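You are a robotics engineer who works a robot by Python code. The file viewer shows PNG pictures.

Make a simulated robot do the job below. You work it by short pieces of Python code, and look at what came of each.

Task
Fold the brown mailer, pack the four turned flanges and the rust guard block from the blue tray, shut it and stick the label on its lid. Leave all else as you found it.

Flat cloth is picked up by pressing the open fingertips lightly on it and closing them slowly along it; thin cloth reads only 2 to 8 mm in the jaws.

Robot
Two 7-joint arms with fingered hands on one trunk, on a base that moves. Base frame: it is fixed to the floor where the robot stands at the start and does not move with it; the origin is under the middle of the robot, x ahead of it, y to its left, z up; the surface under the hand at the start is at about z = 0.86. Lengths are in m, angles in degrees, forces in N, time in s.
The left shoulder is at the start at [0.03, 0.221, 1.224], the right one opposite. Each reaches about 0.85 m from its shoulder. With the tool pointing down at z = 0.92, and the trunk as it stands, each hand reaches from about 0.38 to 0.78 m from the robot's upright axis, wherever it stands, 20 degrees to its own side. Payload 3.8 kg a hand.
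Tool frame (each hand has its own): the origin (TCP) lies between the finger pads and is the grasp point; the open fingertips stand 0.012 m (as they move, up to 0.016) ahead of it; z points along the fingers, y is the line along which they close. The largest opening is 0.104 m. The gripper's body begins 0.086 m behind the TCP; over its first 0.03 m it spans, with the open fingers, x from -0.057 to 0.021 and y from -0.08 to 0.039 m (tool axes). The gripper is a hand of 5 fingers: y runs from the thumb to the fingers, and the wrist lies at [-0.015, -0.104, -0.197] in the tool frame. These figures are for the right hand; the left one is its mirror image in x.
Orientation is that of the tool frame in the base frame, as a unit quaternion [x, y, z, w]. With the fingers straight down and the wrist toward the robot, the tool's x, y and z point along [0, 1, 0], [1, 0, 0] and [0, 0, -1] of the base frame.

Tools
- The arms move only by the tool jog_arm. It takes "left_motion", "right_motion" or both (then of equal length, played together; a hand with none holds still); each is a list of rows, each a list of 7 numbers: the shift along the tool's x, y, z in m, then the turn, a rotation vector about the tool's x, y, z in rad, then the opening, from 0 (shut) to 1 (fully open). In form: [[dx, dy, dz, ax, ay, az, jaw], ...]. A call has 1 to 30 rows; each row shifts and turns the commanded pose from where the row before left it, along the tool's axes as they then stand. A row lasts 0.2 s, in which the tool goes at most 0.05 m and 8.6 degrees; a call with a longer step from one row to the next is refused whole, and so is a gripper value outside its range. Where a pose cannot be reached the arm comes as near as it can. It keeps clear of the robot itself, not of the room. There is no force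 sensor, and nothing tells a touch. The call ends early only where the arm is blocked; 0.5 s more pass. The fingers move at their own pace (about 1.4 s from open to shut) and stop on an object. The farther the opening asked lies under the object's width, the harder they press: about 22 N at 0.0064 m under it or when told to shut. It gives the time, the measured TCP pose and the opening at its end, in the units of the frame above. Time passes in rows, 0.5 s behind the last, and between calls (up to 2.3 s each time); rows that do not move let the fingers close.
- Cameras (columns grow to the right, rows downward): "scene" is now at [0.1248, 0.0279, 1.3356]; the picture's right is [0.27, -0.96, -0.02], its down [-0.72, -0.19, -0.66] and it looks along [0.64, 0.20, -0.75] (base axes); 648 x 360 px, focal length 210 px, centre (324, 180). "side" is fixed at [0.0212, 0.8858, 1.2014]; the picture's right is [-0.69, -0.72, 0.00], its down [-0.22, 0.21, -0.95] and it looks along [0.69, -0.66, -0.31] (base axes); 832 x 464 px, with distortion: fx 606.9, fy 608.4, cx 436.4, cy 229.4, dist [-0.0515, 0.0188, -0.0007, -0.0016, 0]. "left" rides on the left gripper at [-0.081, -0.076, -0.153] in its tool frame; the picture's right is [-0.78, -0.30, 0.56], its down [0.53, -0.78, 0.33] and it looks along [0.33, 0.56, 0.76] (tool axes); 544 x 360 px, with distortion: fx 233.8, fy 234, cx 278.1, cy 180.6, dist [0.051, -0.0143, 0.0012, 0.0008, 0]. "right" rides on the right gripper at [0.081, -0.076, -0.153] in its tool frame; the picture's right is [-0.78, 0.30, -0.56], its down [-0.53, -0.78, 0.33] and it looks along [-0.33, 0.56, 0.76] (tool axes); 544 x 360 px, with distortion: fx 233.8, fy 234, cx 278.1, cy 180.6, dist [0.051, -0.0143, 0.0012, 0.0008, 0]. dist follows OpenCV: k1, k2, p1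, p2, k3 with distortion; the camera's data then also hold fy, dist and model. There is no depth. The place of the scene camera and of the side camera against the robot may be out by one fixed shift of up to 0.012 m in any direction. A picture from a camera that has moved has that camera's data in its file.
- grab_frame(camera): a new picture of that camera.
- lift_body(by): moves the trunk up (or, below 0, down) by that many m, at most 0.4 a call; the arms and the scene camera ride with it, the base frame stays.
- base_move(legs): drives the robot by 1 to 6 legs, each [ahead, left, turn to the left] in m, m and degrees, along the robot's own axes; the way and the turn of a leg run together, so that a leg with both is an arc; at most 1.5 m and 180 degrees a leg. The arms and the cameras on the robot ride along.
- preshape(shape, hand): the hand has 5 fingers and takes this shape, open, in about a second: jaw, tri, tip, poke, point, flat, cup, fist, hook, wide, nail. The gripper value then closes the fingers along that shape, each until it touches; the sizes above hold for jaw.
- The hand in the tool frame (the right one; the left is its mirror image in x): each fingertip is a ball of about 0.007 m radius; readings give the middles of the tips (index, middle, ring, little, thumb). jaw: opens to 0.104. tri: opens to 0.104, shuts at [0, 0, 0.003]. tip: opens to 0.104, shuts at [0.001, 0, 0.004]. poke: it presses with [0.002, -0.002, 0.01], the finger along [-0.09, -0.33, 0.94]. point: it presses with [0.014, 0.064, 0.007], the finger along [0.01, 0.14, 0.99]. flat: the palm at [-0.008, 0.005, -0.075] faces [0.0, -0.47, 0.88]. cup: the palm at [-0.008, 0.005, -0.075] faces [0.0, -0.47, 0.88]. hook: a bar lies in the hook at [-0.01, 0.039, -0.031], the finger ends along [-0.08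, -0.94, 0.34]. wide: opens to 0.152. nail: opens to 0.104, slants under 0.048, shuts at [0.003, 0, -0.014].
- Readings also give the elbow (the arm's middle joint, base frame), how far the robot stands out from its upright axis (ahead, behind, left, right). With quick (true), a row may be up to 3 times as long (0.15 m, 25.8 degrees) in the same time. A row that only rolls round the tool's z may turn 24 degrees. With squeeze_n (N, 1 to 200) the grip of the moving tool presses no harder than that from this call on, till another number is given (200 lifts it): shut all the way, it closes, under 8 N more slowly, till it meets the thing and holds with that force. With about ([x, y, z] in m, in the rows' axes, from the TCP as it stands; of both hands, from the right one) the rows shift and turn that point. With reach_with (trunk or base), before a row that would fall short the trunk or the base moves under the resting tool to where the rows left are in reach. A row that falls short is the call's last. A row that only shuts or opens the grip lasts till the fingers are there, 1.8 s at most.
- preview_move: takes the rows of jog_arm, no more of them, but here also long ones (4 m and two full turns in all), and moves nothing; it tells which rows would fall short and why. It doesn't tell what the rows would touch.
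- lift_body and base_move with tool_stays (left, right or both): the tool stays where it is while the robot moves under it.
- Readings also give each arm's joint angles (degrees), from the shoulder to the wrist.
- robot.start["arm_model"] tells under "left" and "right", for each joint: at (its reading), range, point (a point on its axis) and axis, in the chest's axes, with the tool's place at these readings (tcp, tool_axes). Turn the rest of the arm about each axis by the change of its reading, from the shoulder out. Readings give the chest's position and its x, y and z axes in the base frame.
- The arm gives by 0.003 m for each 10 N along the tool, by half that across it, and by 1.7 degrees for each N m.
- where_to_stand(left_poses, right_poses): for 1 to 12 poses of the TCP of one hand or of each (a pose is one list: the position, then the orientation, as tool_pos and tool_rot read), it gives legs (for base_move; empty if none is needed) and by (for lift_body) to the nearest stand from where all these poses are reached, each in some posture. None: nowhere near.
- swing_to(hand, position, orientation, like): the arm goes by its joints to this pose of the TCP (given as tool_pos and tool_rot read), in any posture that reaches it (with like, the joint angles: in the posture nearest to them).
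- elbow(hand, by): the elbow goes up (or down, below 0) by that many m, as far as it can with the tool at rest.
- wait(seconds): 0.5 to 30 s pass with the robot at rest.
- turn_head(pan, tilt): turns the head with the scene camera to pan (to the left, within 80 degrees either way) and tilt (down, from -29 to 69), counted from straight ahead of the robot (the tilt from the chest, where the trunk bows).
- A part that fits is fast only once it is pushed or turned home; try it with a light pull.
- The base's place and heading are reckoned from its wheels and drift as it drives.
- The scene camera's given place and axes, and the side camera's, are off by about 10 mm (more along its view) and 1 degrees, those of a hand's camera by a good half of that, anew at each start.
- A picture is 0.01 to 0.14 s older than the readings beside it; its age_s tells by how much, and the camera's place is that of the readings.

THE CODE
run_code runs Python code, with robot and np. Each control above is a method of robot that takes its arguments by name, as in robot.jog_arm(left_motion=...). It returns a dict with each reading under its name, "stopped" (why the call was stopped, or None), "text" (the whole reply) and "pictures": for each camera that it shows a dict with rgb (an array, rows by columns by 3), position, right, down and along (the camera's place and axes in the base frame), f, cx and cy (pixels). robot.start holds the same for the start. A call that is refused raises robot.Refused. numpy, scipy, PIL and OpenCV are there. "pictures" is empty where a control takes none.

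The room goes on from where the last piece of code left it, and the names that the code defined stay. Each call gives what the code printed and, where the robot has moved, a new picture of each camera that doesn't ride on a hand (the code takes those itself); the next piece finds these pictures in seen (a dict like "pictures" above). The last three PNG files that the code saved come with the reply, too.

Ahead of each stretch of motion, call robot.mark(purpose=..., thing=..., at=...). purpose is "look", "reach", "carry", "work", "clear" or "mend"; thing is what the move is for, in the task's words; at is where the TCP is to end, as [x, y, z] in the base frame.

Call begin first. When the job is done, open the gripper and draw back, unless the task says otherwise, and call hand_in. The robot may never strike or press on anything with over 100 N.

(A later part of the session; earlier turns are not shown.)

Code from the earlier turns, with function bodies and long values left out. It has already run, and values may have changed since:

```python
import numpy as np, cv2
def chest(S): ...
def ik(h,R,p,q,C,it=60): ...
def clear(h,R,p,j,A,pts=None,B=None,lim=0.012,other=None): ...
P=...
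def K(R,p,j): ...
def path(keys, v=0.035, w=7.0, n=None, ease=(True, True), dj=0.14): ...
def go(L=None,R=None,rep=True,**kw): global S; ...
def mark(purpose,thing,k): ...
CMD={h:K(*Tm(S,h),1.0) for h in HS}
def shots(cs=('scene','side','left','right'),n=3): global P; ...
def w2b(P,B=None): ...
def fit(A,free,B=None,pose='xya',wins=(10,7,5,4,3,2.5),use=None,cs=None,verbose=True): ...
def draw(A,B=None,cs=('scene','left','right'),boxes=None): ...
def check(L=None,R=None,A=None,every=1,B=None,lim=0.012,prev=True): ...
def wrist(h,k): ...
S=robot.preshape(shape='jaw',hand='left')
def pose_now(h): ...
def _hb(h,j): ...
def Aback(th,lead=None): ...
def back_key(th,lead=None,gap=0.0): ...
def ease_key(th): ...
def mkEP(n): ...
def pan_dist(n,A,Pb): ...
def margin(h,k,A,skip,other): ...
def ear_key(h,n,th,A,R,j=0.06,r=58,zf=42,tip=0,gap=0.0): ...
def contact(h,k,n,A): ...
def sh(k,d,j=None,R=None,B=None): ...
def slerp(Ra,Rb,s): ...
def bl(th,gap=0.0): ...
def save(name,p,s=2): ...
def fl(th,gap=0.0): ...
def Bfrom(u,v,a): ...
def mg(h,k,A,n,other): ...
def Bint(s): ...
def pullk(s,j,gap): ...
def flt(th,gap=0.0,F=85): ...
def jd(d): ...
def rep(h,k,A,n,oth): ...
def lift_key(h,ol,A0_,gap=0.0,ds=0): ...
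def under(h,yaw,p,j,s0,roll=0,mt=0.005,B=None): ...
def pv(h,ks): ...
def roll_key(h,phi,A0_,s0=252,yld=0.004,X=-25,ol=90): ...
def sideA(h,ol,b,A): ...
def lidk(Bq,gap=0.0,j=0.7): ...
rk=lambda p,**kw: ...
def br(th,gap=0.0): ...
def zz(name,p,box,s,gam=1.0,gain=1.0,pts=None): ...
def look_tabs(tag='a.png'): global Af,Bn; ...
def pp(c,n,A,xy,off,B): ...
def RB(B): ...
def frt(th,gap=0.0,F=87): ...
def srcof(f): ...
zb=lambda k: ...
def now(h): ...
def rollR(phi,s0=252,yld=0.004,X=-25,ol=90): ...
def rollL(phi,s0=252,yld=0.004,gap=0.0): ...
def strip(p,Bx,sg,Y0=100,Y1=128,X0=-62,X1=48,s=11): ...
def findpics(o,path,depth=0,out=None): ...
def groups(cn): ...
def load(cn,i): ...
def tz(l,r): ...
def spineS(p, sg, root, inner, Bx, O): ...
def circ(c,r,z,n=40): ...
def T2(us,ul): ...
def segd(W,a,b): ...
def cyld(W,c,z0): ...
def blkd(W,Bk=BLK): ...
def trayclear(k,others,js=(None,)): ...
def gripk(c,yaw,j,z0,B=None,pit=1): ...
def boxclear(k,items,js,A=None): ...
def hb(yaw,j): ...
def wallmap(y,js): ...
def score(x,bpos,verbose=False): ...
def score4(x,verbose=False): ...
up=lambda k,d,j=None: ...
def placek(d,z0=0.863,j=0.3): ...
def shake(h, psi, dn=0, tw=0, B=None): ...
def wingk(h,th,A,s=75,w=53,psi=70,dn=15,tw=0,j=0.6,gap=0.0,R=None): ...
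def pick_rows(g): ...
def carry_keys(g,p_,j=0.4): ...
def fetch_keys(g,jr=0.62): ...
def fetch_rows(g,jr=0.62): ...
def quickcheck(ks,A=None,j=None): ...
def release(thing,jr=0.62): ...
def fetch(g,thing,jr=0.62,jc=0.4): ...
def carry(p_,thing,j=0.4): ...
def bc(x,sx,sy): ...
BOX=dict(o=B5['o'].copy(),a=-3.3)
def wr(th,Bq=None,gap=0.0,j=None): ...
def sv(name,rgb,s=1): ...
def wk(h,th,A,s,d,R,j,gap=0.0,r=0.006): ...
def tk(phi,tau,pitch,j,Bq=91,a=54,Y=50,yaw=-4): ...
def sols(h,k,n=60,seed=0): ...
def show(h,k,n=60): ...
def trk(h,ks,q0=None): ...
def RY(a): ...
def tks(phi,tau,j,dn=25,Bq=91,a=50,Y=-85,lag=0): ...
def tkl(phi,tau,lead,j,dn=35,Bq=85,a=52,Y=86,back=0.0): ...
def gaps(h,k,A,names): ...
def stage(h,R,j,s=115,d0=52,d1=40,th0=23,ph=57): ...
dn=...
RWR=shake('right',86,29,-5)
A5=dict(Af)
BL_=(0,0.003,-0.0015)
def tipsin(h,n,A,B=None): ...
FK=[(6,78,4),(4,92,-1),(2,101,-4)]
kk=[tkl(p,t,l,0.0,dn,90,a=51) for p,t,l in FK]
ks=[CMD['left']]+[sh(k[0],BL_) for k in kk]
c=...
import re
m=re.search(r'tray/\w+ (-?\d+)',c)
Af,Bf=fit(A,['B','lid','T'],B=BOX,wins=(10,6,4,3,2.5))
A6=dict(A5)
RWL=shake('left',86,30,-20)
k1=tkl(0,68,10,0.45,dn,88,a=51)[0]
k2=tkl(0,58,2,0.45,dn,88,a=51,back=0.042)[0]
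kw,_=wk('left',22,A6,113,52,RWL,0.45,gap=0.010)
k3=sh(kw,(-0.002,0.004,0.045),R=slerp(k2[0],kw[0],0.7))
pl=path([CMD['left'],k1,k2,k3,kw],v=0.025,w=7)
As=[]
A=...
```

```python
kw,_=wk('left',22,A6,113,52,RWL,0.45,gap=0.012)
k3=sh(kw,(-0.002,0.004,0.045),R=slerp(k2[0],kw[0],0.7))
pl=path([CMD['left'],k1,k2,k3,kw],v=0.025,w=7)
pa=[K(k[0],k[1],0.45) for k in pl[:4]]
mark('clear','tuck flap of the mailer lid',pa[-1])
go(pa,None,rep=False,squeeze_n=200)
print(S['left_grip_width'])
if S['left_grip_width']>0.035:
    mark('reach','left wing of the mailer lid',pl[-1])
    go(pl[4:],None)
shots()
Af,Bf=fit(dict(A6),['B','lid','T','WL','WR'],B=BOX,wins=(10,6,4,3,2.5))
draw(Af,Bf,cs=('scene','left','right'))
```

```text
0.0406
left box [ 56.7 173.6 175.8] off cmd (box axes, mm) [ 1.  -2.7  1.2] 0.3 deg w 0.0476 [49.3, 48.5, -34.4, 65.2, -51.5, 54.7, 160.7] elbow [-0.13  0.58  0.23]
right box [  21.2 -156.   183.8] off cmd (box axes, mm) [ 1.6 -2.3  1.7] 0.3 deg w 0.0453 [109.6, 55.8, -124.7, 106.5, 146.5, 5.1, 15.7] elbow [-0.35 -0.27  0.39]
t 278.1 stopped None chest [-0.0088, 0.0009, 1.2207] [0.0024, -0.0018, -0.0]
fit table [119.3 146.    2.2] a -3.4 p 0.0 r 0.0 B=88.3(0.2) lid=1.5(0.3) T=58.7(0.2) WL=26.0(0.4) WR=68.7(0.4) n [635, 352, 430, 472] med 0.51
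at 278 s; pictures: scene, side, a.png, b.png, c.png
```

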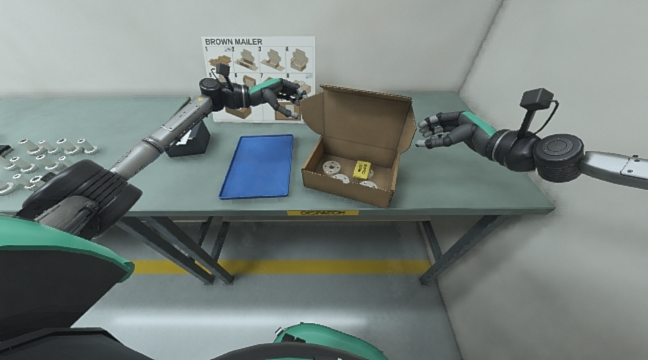

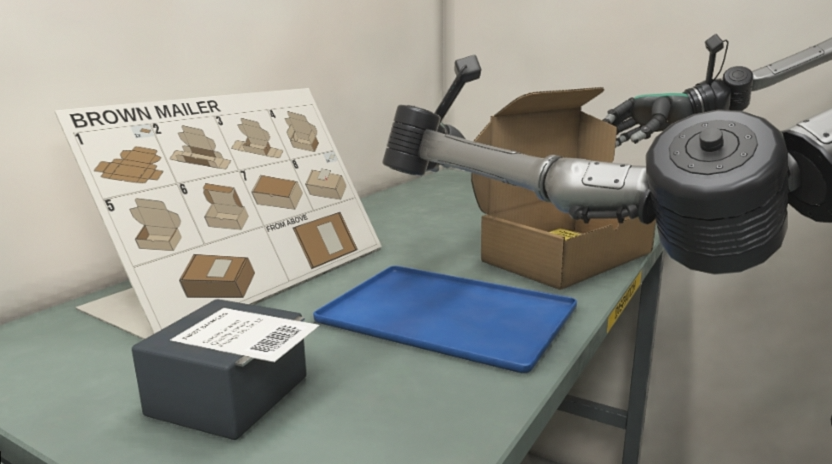

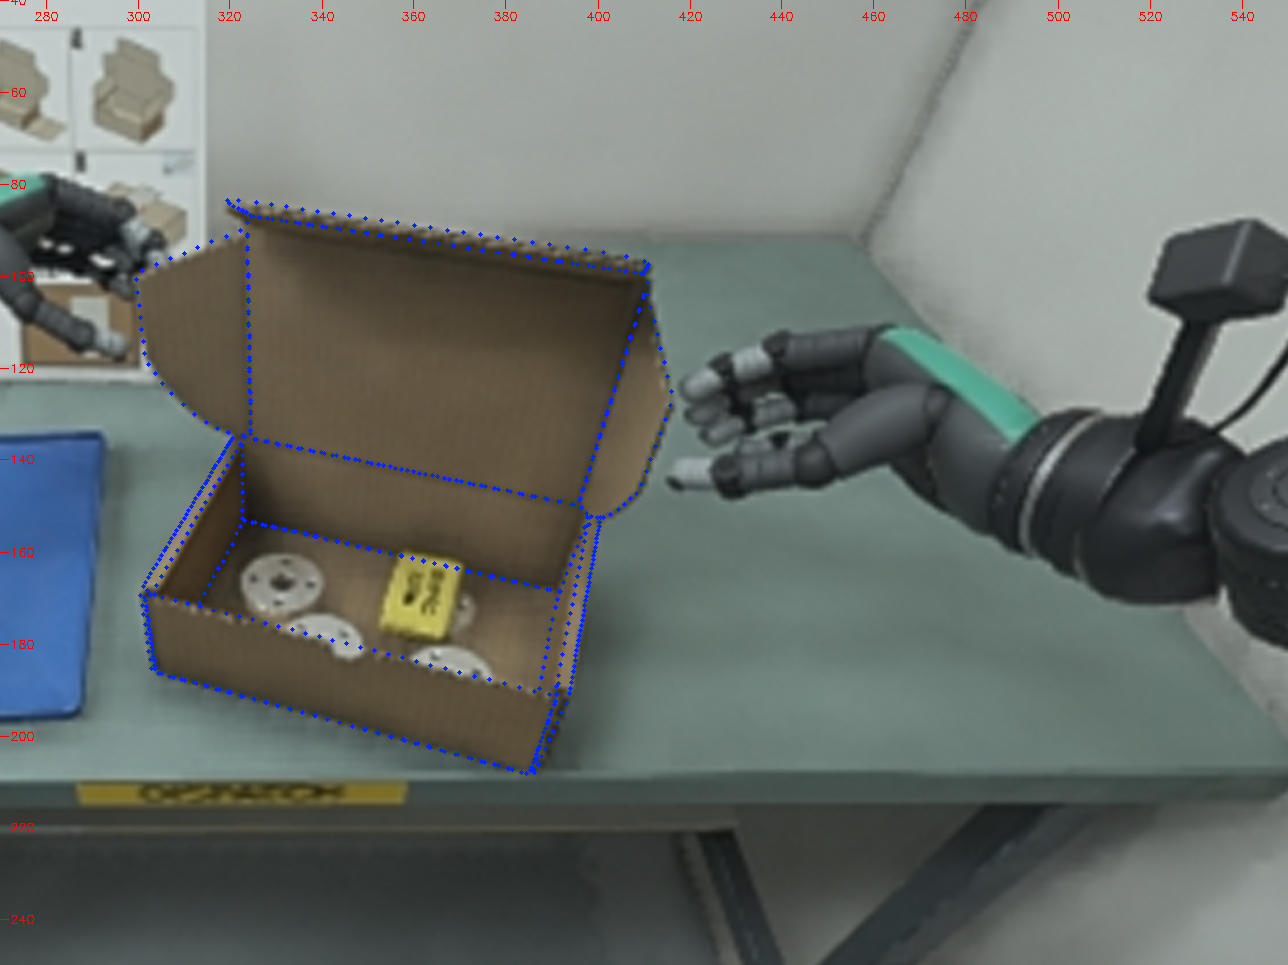

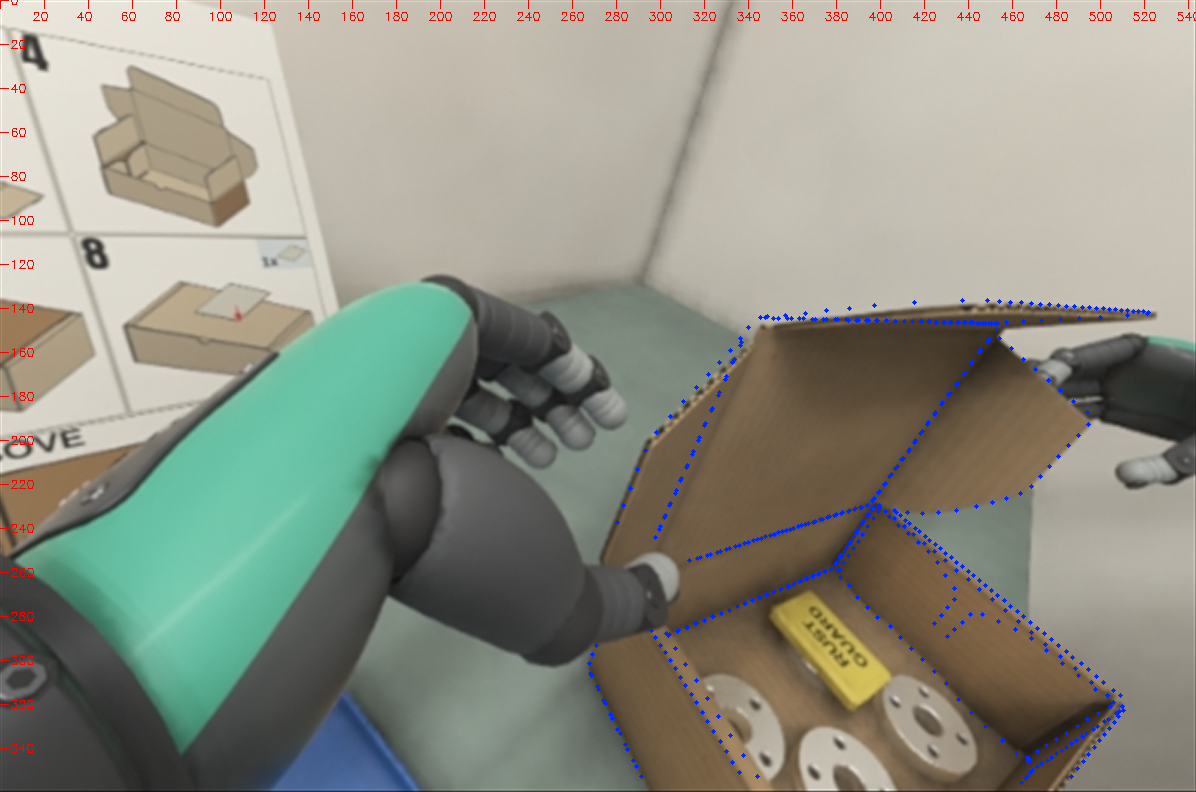

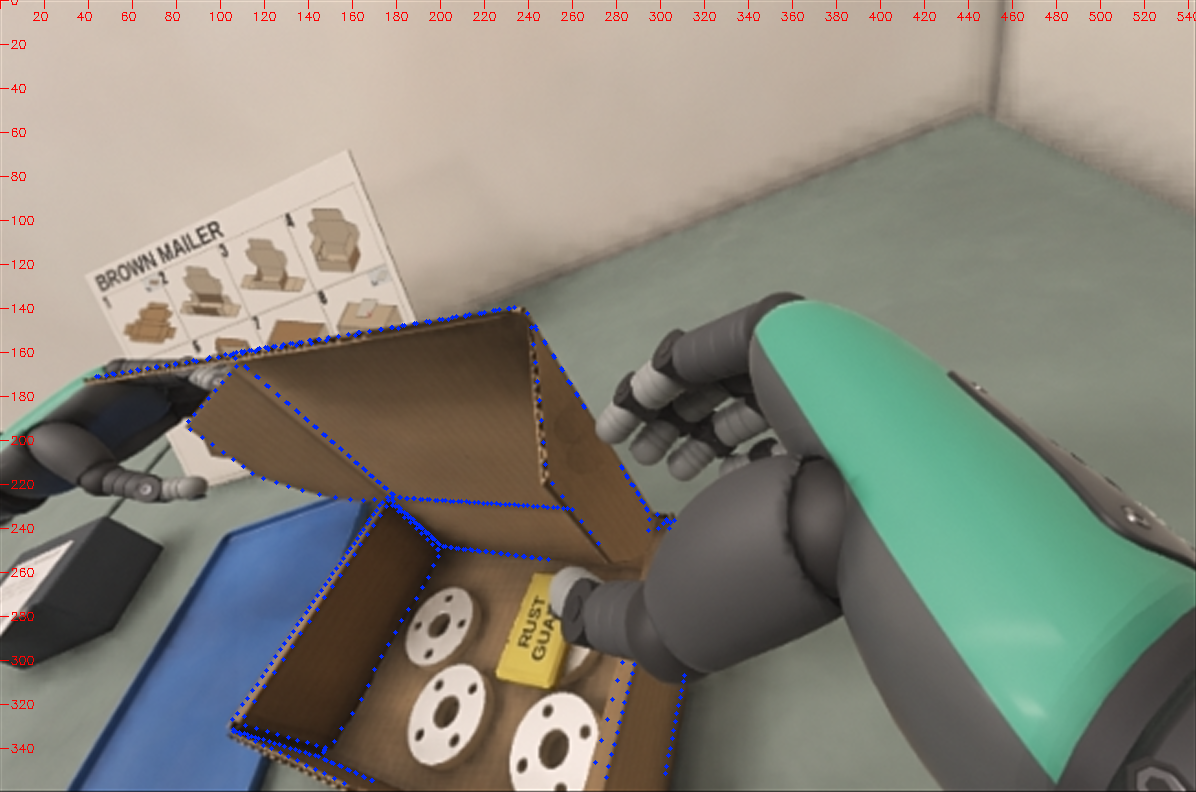

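```python
A6=dict(Af); A6['WL']=24; A6['WR']=68
print(tipsin('left','WL',Af,Bf)-[154.5,111.5,0]); print(tipsin('right','WR',Af,Bf)-[154.5,-111.5,0])
bL=(-0.001,0.0025,-0.001); bR=(-0.0005,0.002,-0.002)
def WLk(th,phi,d,s=113,gap=0.0,j=0.45,Bq=89):
    A=dict(A6); A['B']=Bq; A['lid']=phi+90-Bq; k,A=wk('left',th,A,s,d,RWL,j,gap,r=0.005); return sh(k,bL),A
def WRk(th,phi,d,s=113,gap=0.0,j=0.45,Bq=89):
    A=dict(A6); A['B']=Bq; A['lid']=phi+90-Bq; k,A=wk('right',th,A,s,d,RWR,j,gap,r=0.005); return sh(k,bR),A
TL=[24,24,27,32,39,47,55,63,71,79,86,91,94]; GLp=[0.007,0.002]+[0]*11
TR=[68,68,69,74,81,87,91,93,94,94,94,94,94]; GRp=[0.009,0.004]+[0]*11
pl=[];pr=[];As=[]
for tl,gl,tr,gr in zip(TL,GLp,TR,GRp):
    phi=np.interp(tl,[24,50,94],[0,3,3])
    kl,A=WLk(tl,phi,np.interp(tl,[24,94],[51,43]),gap=gl); kr,A2=WRk(tr,phi,np.interp(tr,[68,94],[45,42]),gap=gr); A['WR']=tr
    pl.append(kl); pr.append(kr); As.append(A)
check(pl,pr,As,every=2,lim=0.008)
```

```text
[[113.4  47.3 -26.1]
 [ 99.4  52.7 -34.4]
 [ 87.3  60.4 -43.8]
 [ 83.   73.6 -56.7]
 [ 91.1  82.4  21.8]]
[[ 115.3  -43.1  -25.4]
 [ 100.4  -44.3  -34. ]
 [  87.8  -46.6  -44.5]
 [  81.4  -50.6  -61.6]
 [ 106.1 -100.3   -5. ]]
0 l [ 45. 175. 174.] j0.45 [ 47.  51. -35.  69. -49.  53. 160.]  WL/index_tip 6
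0 r [  15. -146.  179.] j0.45 [ 110.   55. -126.  108.  145.    8.   18.]  WR/index_tip 6
2 l [ 36. 171. 174.] j0.45 [ 46.  54. -37.  73. -46.  50. 160.]  WL/index_tip -1
2 r [  10. -137.  179.] j0.45 [ 113.   53. -129.  109.  144.   10.   21.]  WR/index_tip -3
4 l [ 24. 166. 173.] j0.45 [ 45.  58. -40.  77. -42.  47. 159.]  WL/index_tip -0
4 r [   5. -128.  178.] j0.45 [ 114.   51. -132.  110.  144.   12.   22.]  WR/index_tip -3
6 l [ 12. 156. 172.] j0.45 [ 44.  61. -42.  82. -39.  44. 158.]  WL/index_tip 1
6 r [   2. -121.  177.] j0.45 [ 115.   49. -133.  110.  144.   14.   23.]  WR/index_tip -3
8 l [  6. 145. 171.] j0.45 [ 45.  63. -46.  85. -36.  40. 157.]  WL/index_tip 1
8 r [   2. -119.  177.] j0.45 [ 116.   48. -134.  110.  144.   15.   24.]  WR/index_tip -3
10 l [  4. 133. 171.] j0.45 [ 47.  64. -49.  87. -34.  38. 157.]  WL/index_tip 2
10 r [   2. -119.  177.] j0.45 [ 116.   48. -134.  110.  144.   15.   24.]  WR/index_tip -3
12 l [  4. 127. 171.] j0.45 [ 50.  64. -53.  88. -32.  36. 156.]  WL/index_tip 2
12 r [   2. -119.  177.] j0.45 [ 116.   48. -134.  110.  144.   15.   25.]  WR/index_tip -3
every row is in reach
at 278 s; pictures: scene, side
```

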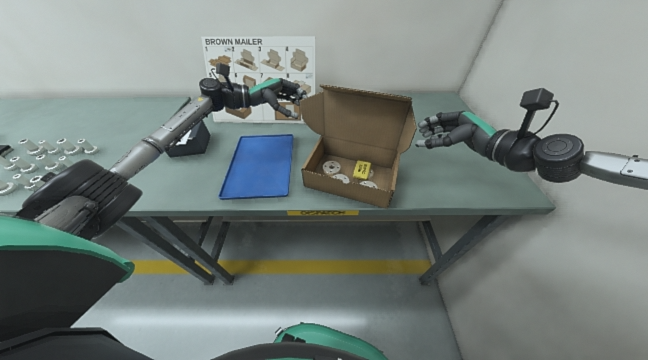

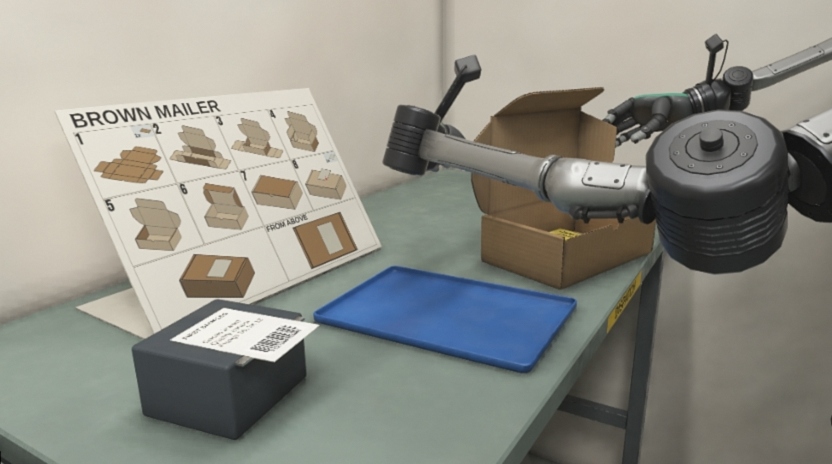

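```python
TL=[24,24,27,32,39,47,55,63,71,79,85,90,92]
TR=[68,68,69,73,79,84,88,90,91,91,91,91,91]
pl=[];pr=[];As=[]
for tl,gl,tr,gr in zip(TL,GLp,TR,GRp):
    phi=np.interp(tl,[24,50,94],[0,3,3])
    kl,A=WLk(tl,phi,np.interp(tl,[24,94],[51,43]),gap=gl); kr,A2=WRk(tr,phi,np.interp(tr,[68,94],[45,42]),gap=gr); A['WR']=tr
    pl.append(kl); pr.append(kr); As.append(A)
mark('work','wings of the mailer lid',pl[-1])
go(pl,pr)
print(S['left_fingertips'],S['right_fingertips'])
shots()
A=dict(As[-1])
Af,Bf=fit(A,['B','lid','T','WL','WR'],B=BOX,wins=(8,6,4,3,2.5))
print(tipsin('left','WL',Af,Bf)-[154.5,111.5,0]); print(tipsin('right','WR',Af,Bf)-[154.5,-111.5,0])
draw(Af,Bf,cs=('scene','left','right'))
```

```text
left box [  3.5 126.9 172.3] off cmd (box axes, mm) [ 0.  -1.8  1. ] 0.2 deg w 0.0476 [37.0, 57.9, -33.2, 87.7, -49.4, 41.6, 165.7] elbow [-0.17  0.63  0.23]
right box [   1.7 -123.5  178.8] off cmd (box axes, mm) [-0.3 -2.5  2.2] 0.3 deg w 0.0465 [113.3, 50.7, -130.2, 110.2, 150.5, 12.6, 15.6] elbow [-0.33 -0.26  0.41]
t 281.2 stopped None chest [-0.009, 0.001, 1.2207] [0.0024, -0.0018, -0.0]
[[-0.006, 0.0301, 0.0026], [0.0115, 0.0304, 0.0041], [0.0284, 0.0305, 0.0009], [0.0422, 0.0329, -0.0118], [-0.0003, -0.0326, 0.0027]] [[0.0057, 0.031, 0.0046], [-0.0114, 0.0309, 0.0036], [-0.0276, 0.032, 0.0005], [-0.0418, 0.0344, -0.0114], [0.0002, -0.0313, 0.003]]
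fit table [119.5 145.9   2.2] a -2.9 p 0.0 r 0.0 B=89.4(0.2) lid=4.4(0.3) T=58.3(0.3) WL=92.1(0.4) WR=99.0(0.4) n [606, 343, 417, 465] med 0.53
[[113.9  41.8 -10.5]
 [ 98.7  36.8 -17.6]
 [ 86.2  32.1 -28.5]
 [ 81.7  25.9 -45.7]
 [ 94.6 100.6 -22.1]]
[[ 112.8  -40.3  -12.8]
 [  98.4  -39.2  -22. ]
 [  85.8  -36.7  -32.4]
 [  79.2  -32.2  -49.3]
 [ 108.5 -101.6  -24.6]]
at 281 s; pictures: scene, side, a.png, b.png, c.png
```

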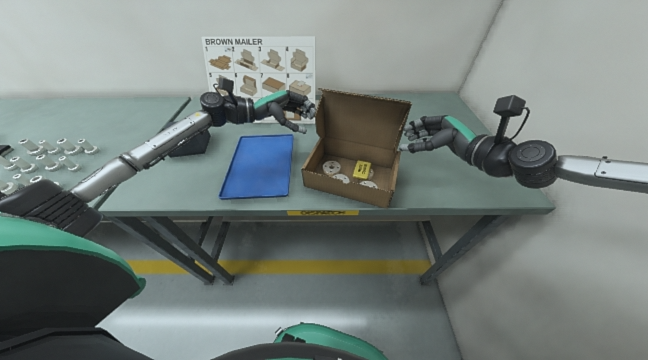

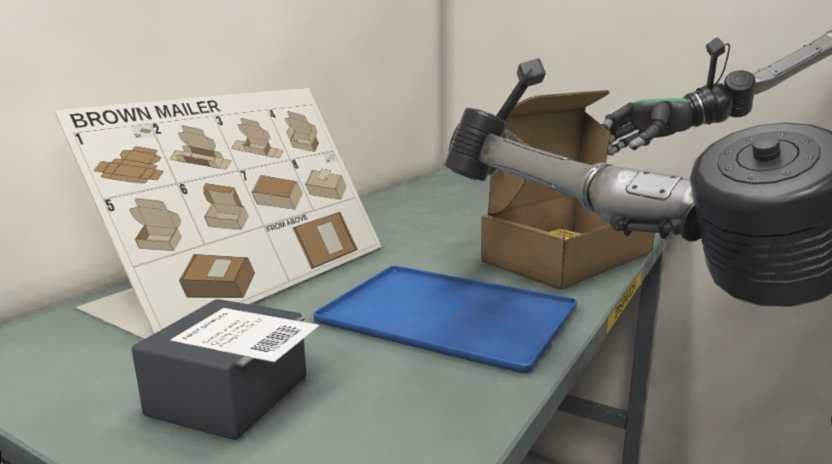

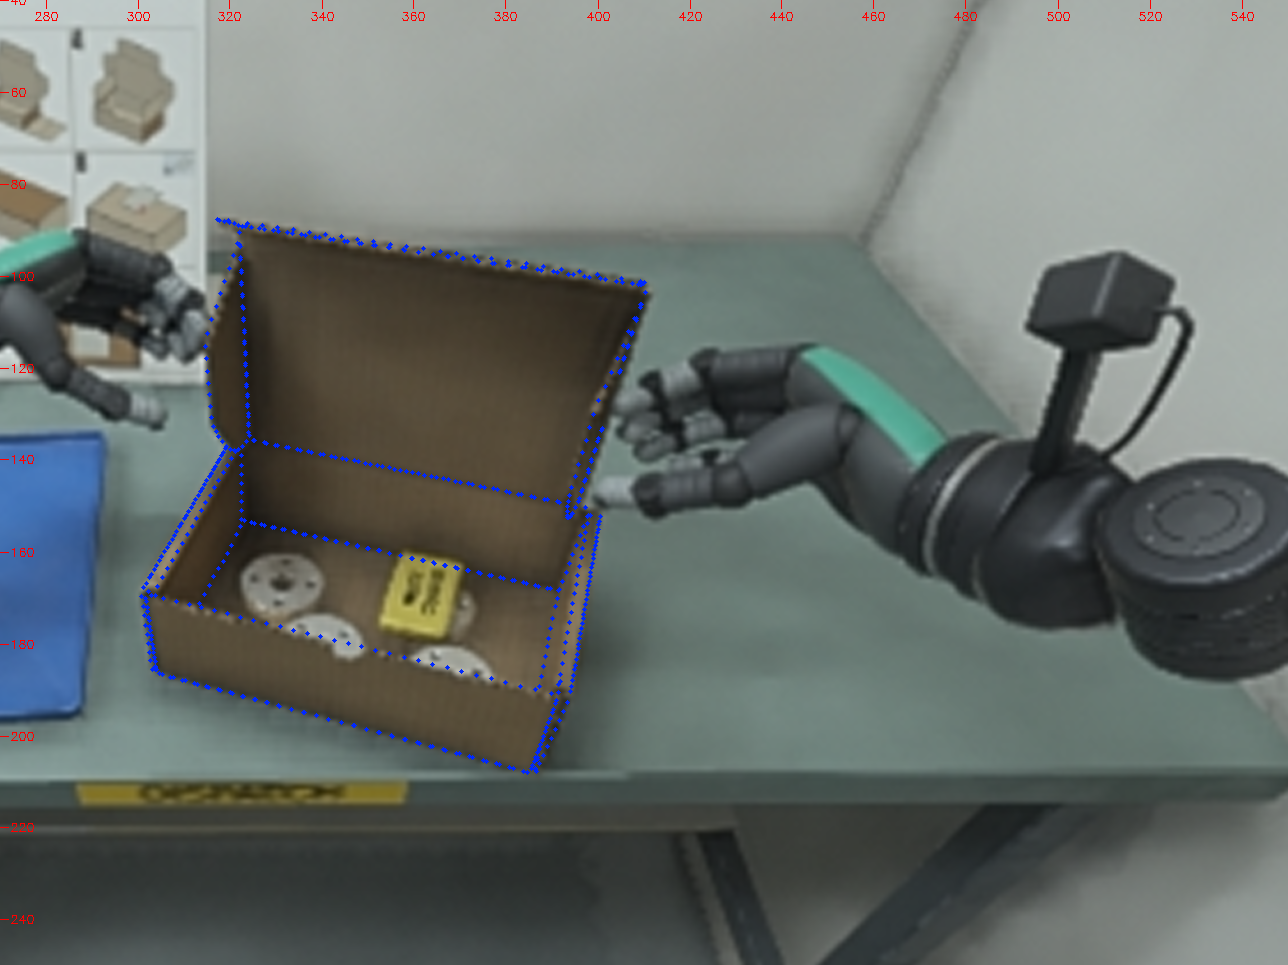

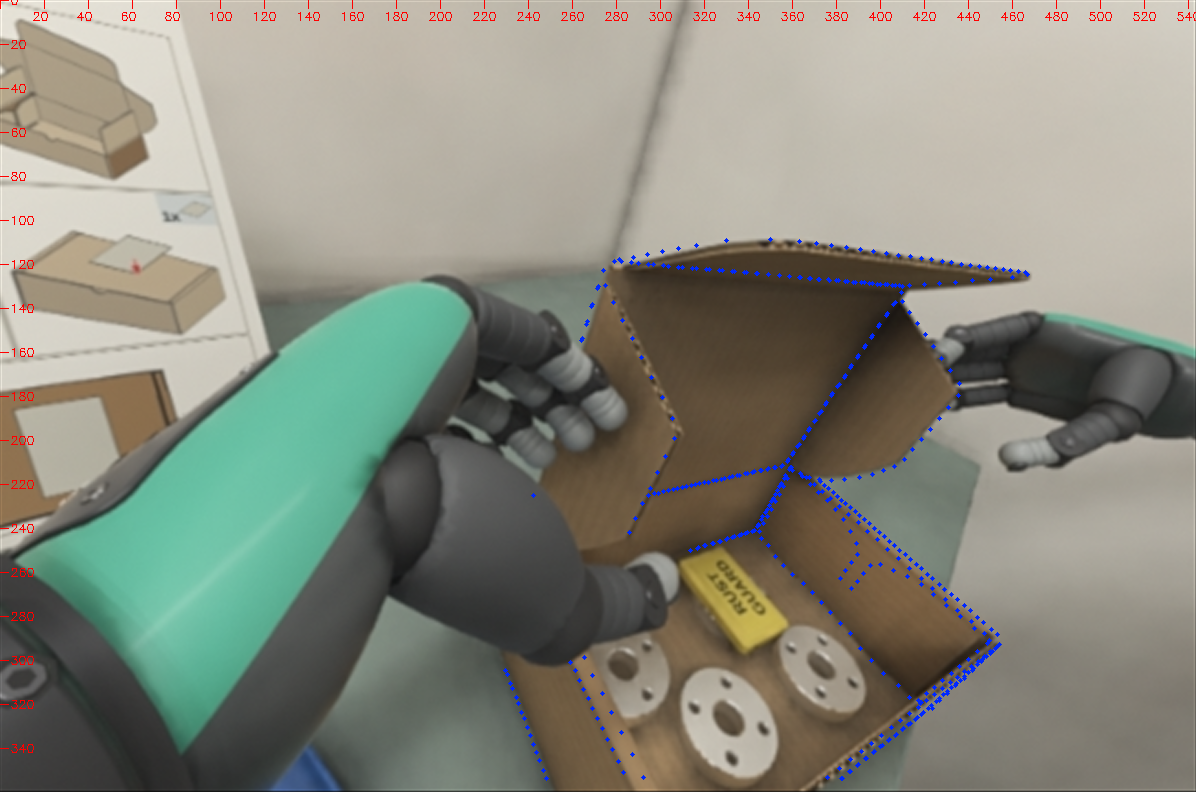

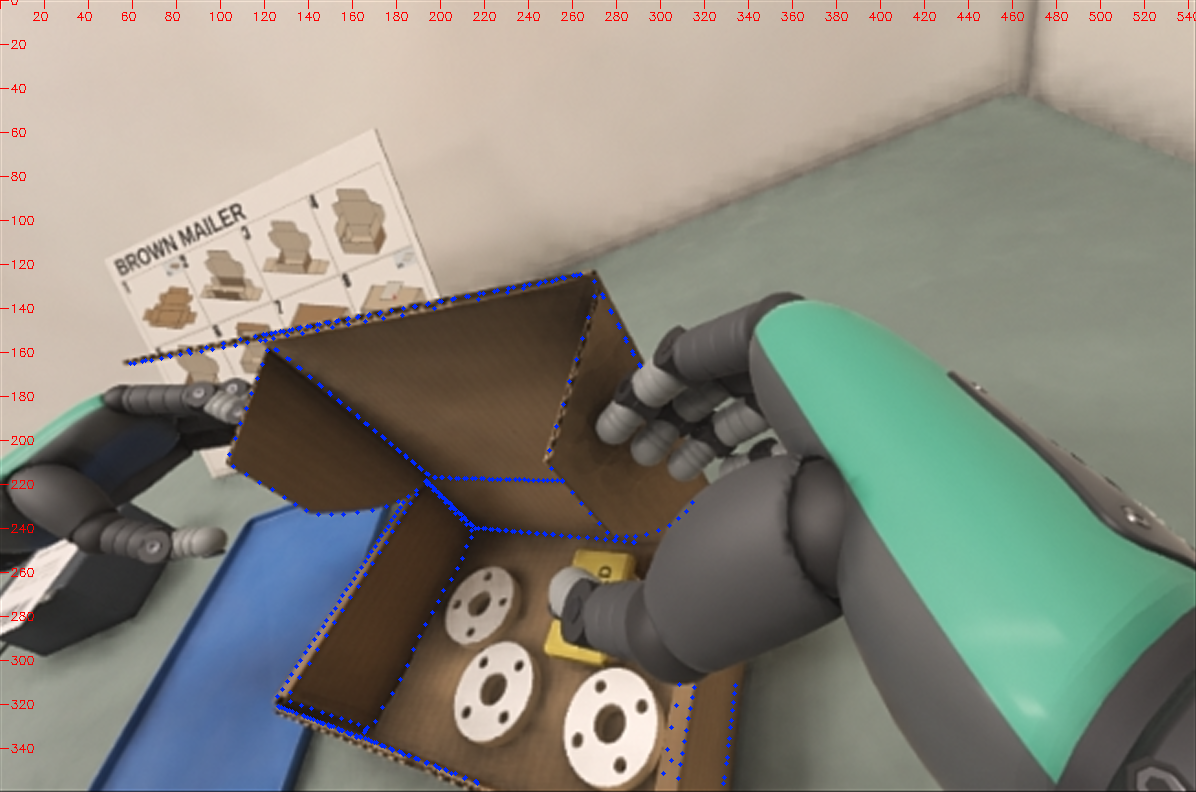

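```python
zz('a.png',P['right'],(120,185,220,265),10,gam=0.7)
zz('b.png',P['left'],(335,175,435,255),10,gam=0.7)
zz('c.png',P['scene'],(300,110,340,160),18,gam=0.8)
```

```text
at 281 s; pictures: a.png, b.png, c.png
```

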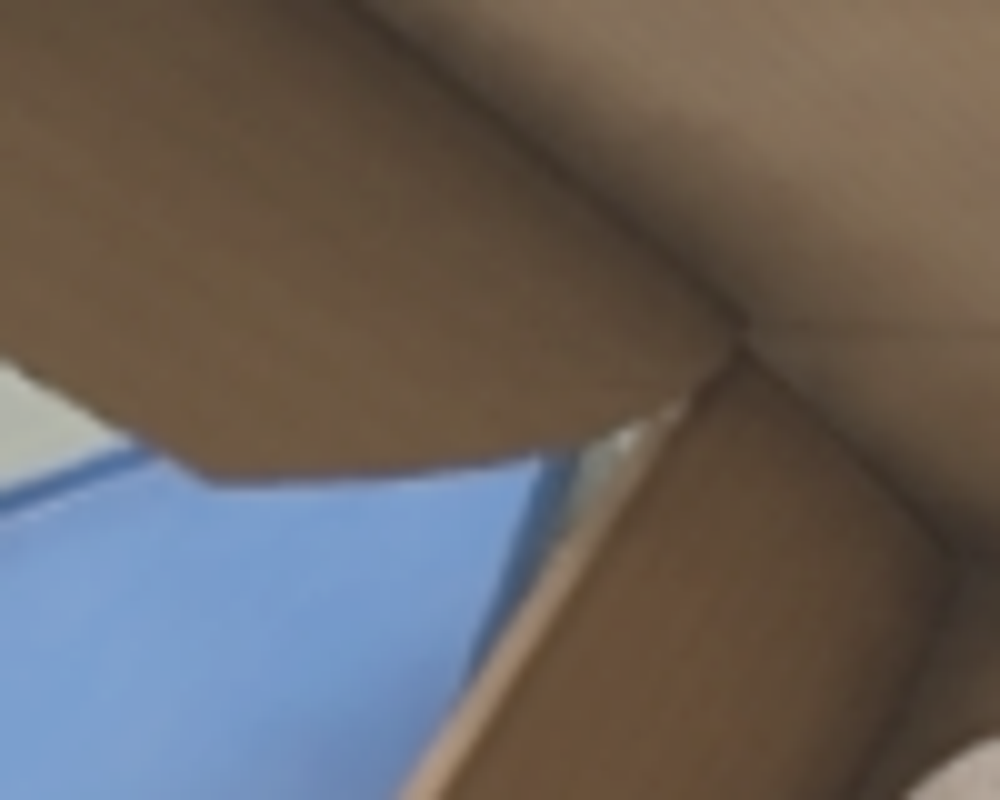

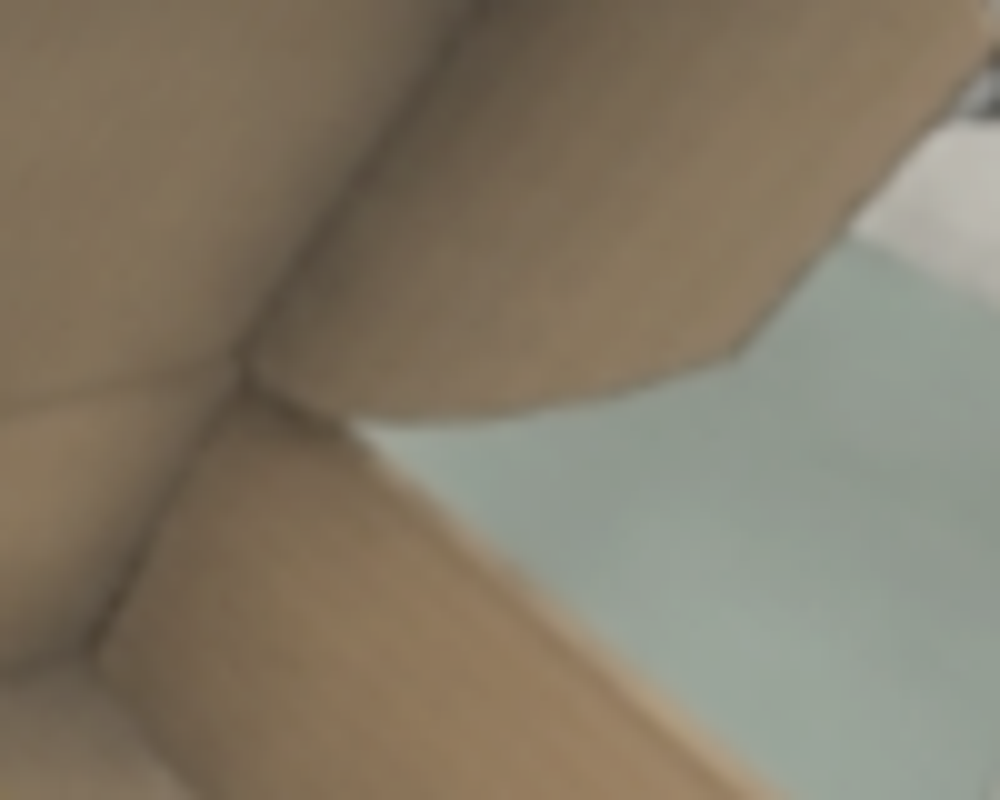

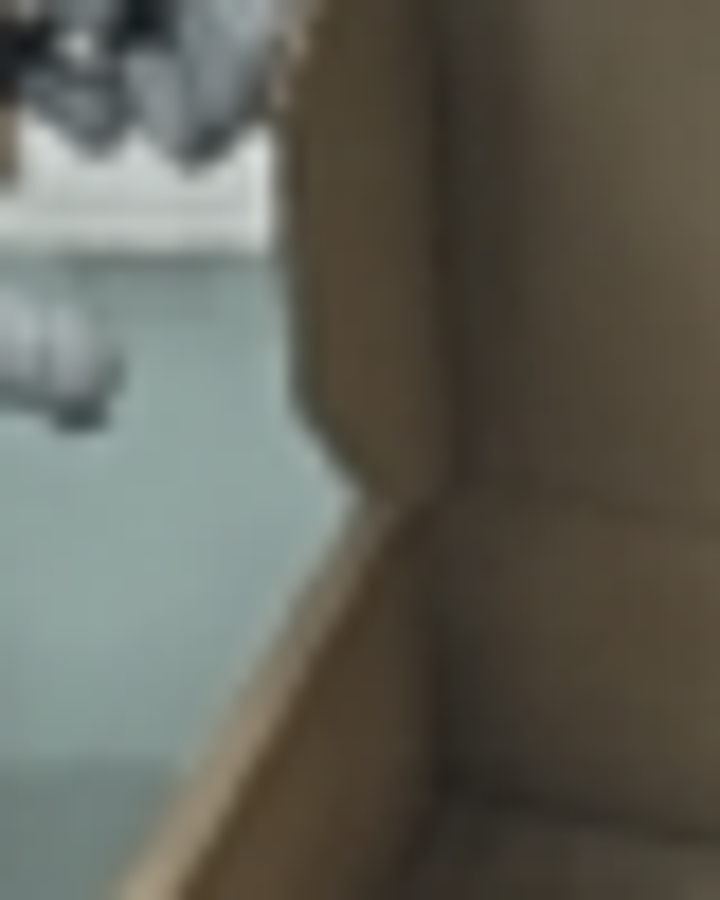

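```python
PH=[4,6,9,13,17,21,25,29,32,34]
pl=[WLk(np.interp(p,[4,9],[93.5,95]),p,42.5,Bq=np.interp(p,[4,12],[89.4,91.5]))[0] for p in PH]
pr=[WRk(90.5,p,42,Bq=np.interp(p,[4,12],[89.4,91.5]))[0] for p in PH]
print(pv('left',pl),pv('right',pr))
mark('work','lid of the mailer',pl[-1])
go(pl,pr)
shots()
A=dict(A6); A.update(B=91,lid=31,WL=94,WR=97,T=58)
Af,Bf=fit(A,['B','lid','T','WL','WR'],B=BOX,wins=(10,7,5,4,3,2.5))
print(tipsin('left','WL',Af,Bf)[:2]-[154.5,111.5,0]); print(tipsin('right','WR',Af,Bf)[:2]-[154.5,-111.5,0])
draw(Af,Bf,cs=('scene','left','right'))
```

```text
every row is in reach every row is in reach
left box [-49.4 124.2 132.5] off cmd (box axes, mm) [-0.2 -2.3  2.1] 0.1 deg w 0.0467 [19.8, 63.1, -25.2, 97.3, -43.1, 36.8, 157.6] elbow [-0.21  0.65  0.22]
right box [ -50.4 -124.   138.2] off cmd (box axes, mm) [ 0.5 -2.6  2.1] 0.3 deg w 0.0458 [110.1, 54.5, -133.4, 119.1, 146.9, 20.8, 12.9] elbow [-0.35 -0.27  0.39]
t 283.8 stopped None chest [-0.0086, 0.0013, 1.2194] [0.0024, -0.0018, -0.0]
fit table [119.5 146.6   2.2] a -3.0 p 0.0 r 0.0 B=86.6(0.3) lid=35.2(0.4) T=71.8(1.0) WL=89.7(1.4) WR=91.1(0.5) n [448, 100, 328, 276] med 0.44
[[116.3  52.9  -3.6]
 [100.8  55.7 -12.8]]
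[[115.1 -52.8  -8.9]
 [101.4 -59.1 -17.5]]
at 284 s; pictures: scene, side, a.png, b.png, c.png
```

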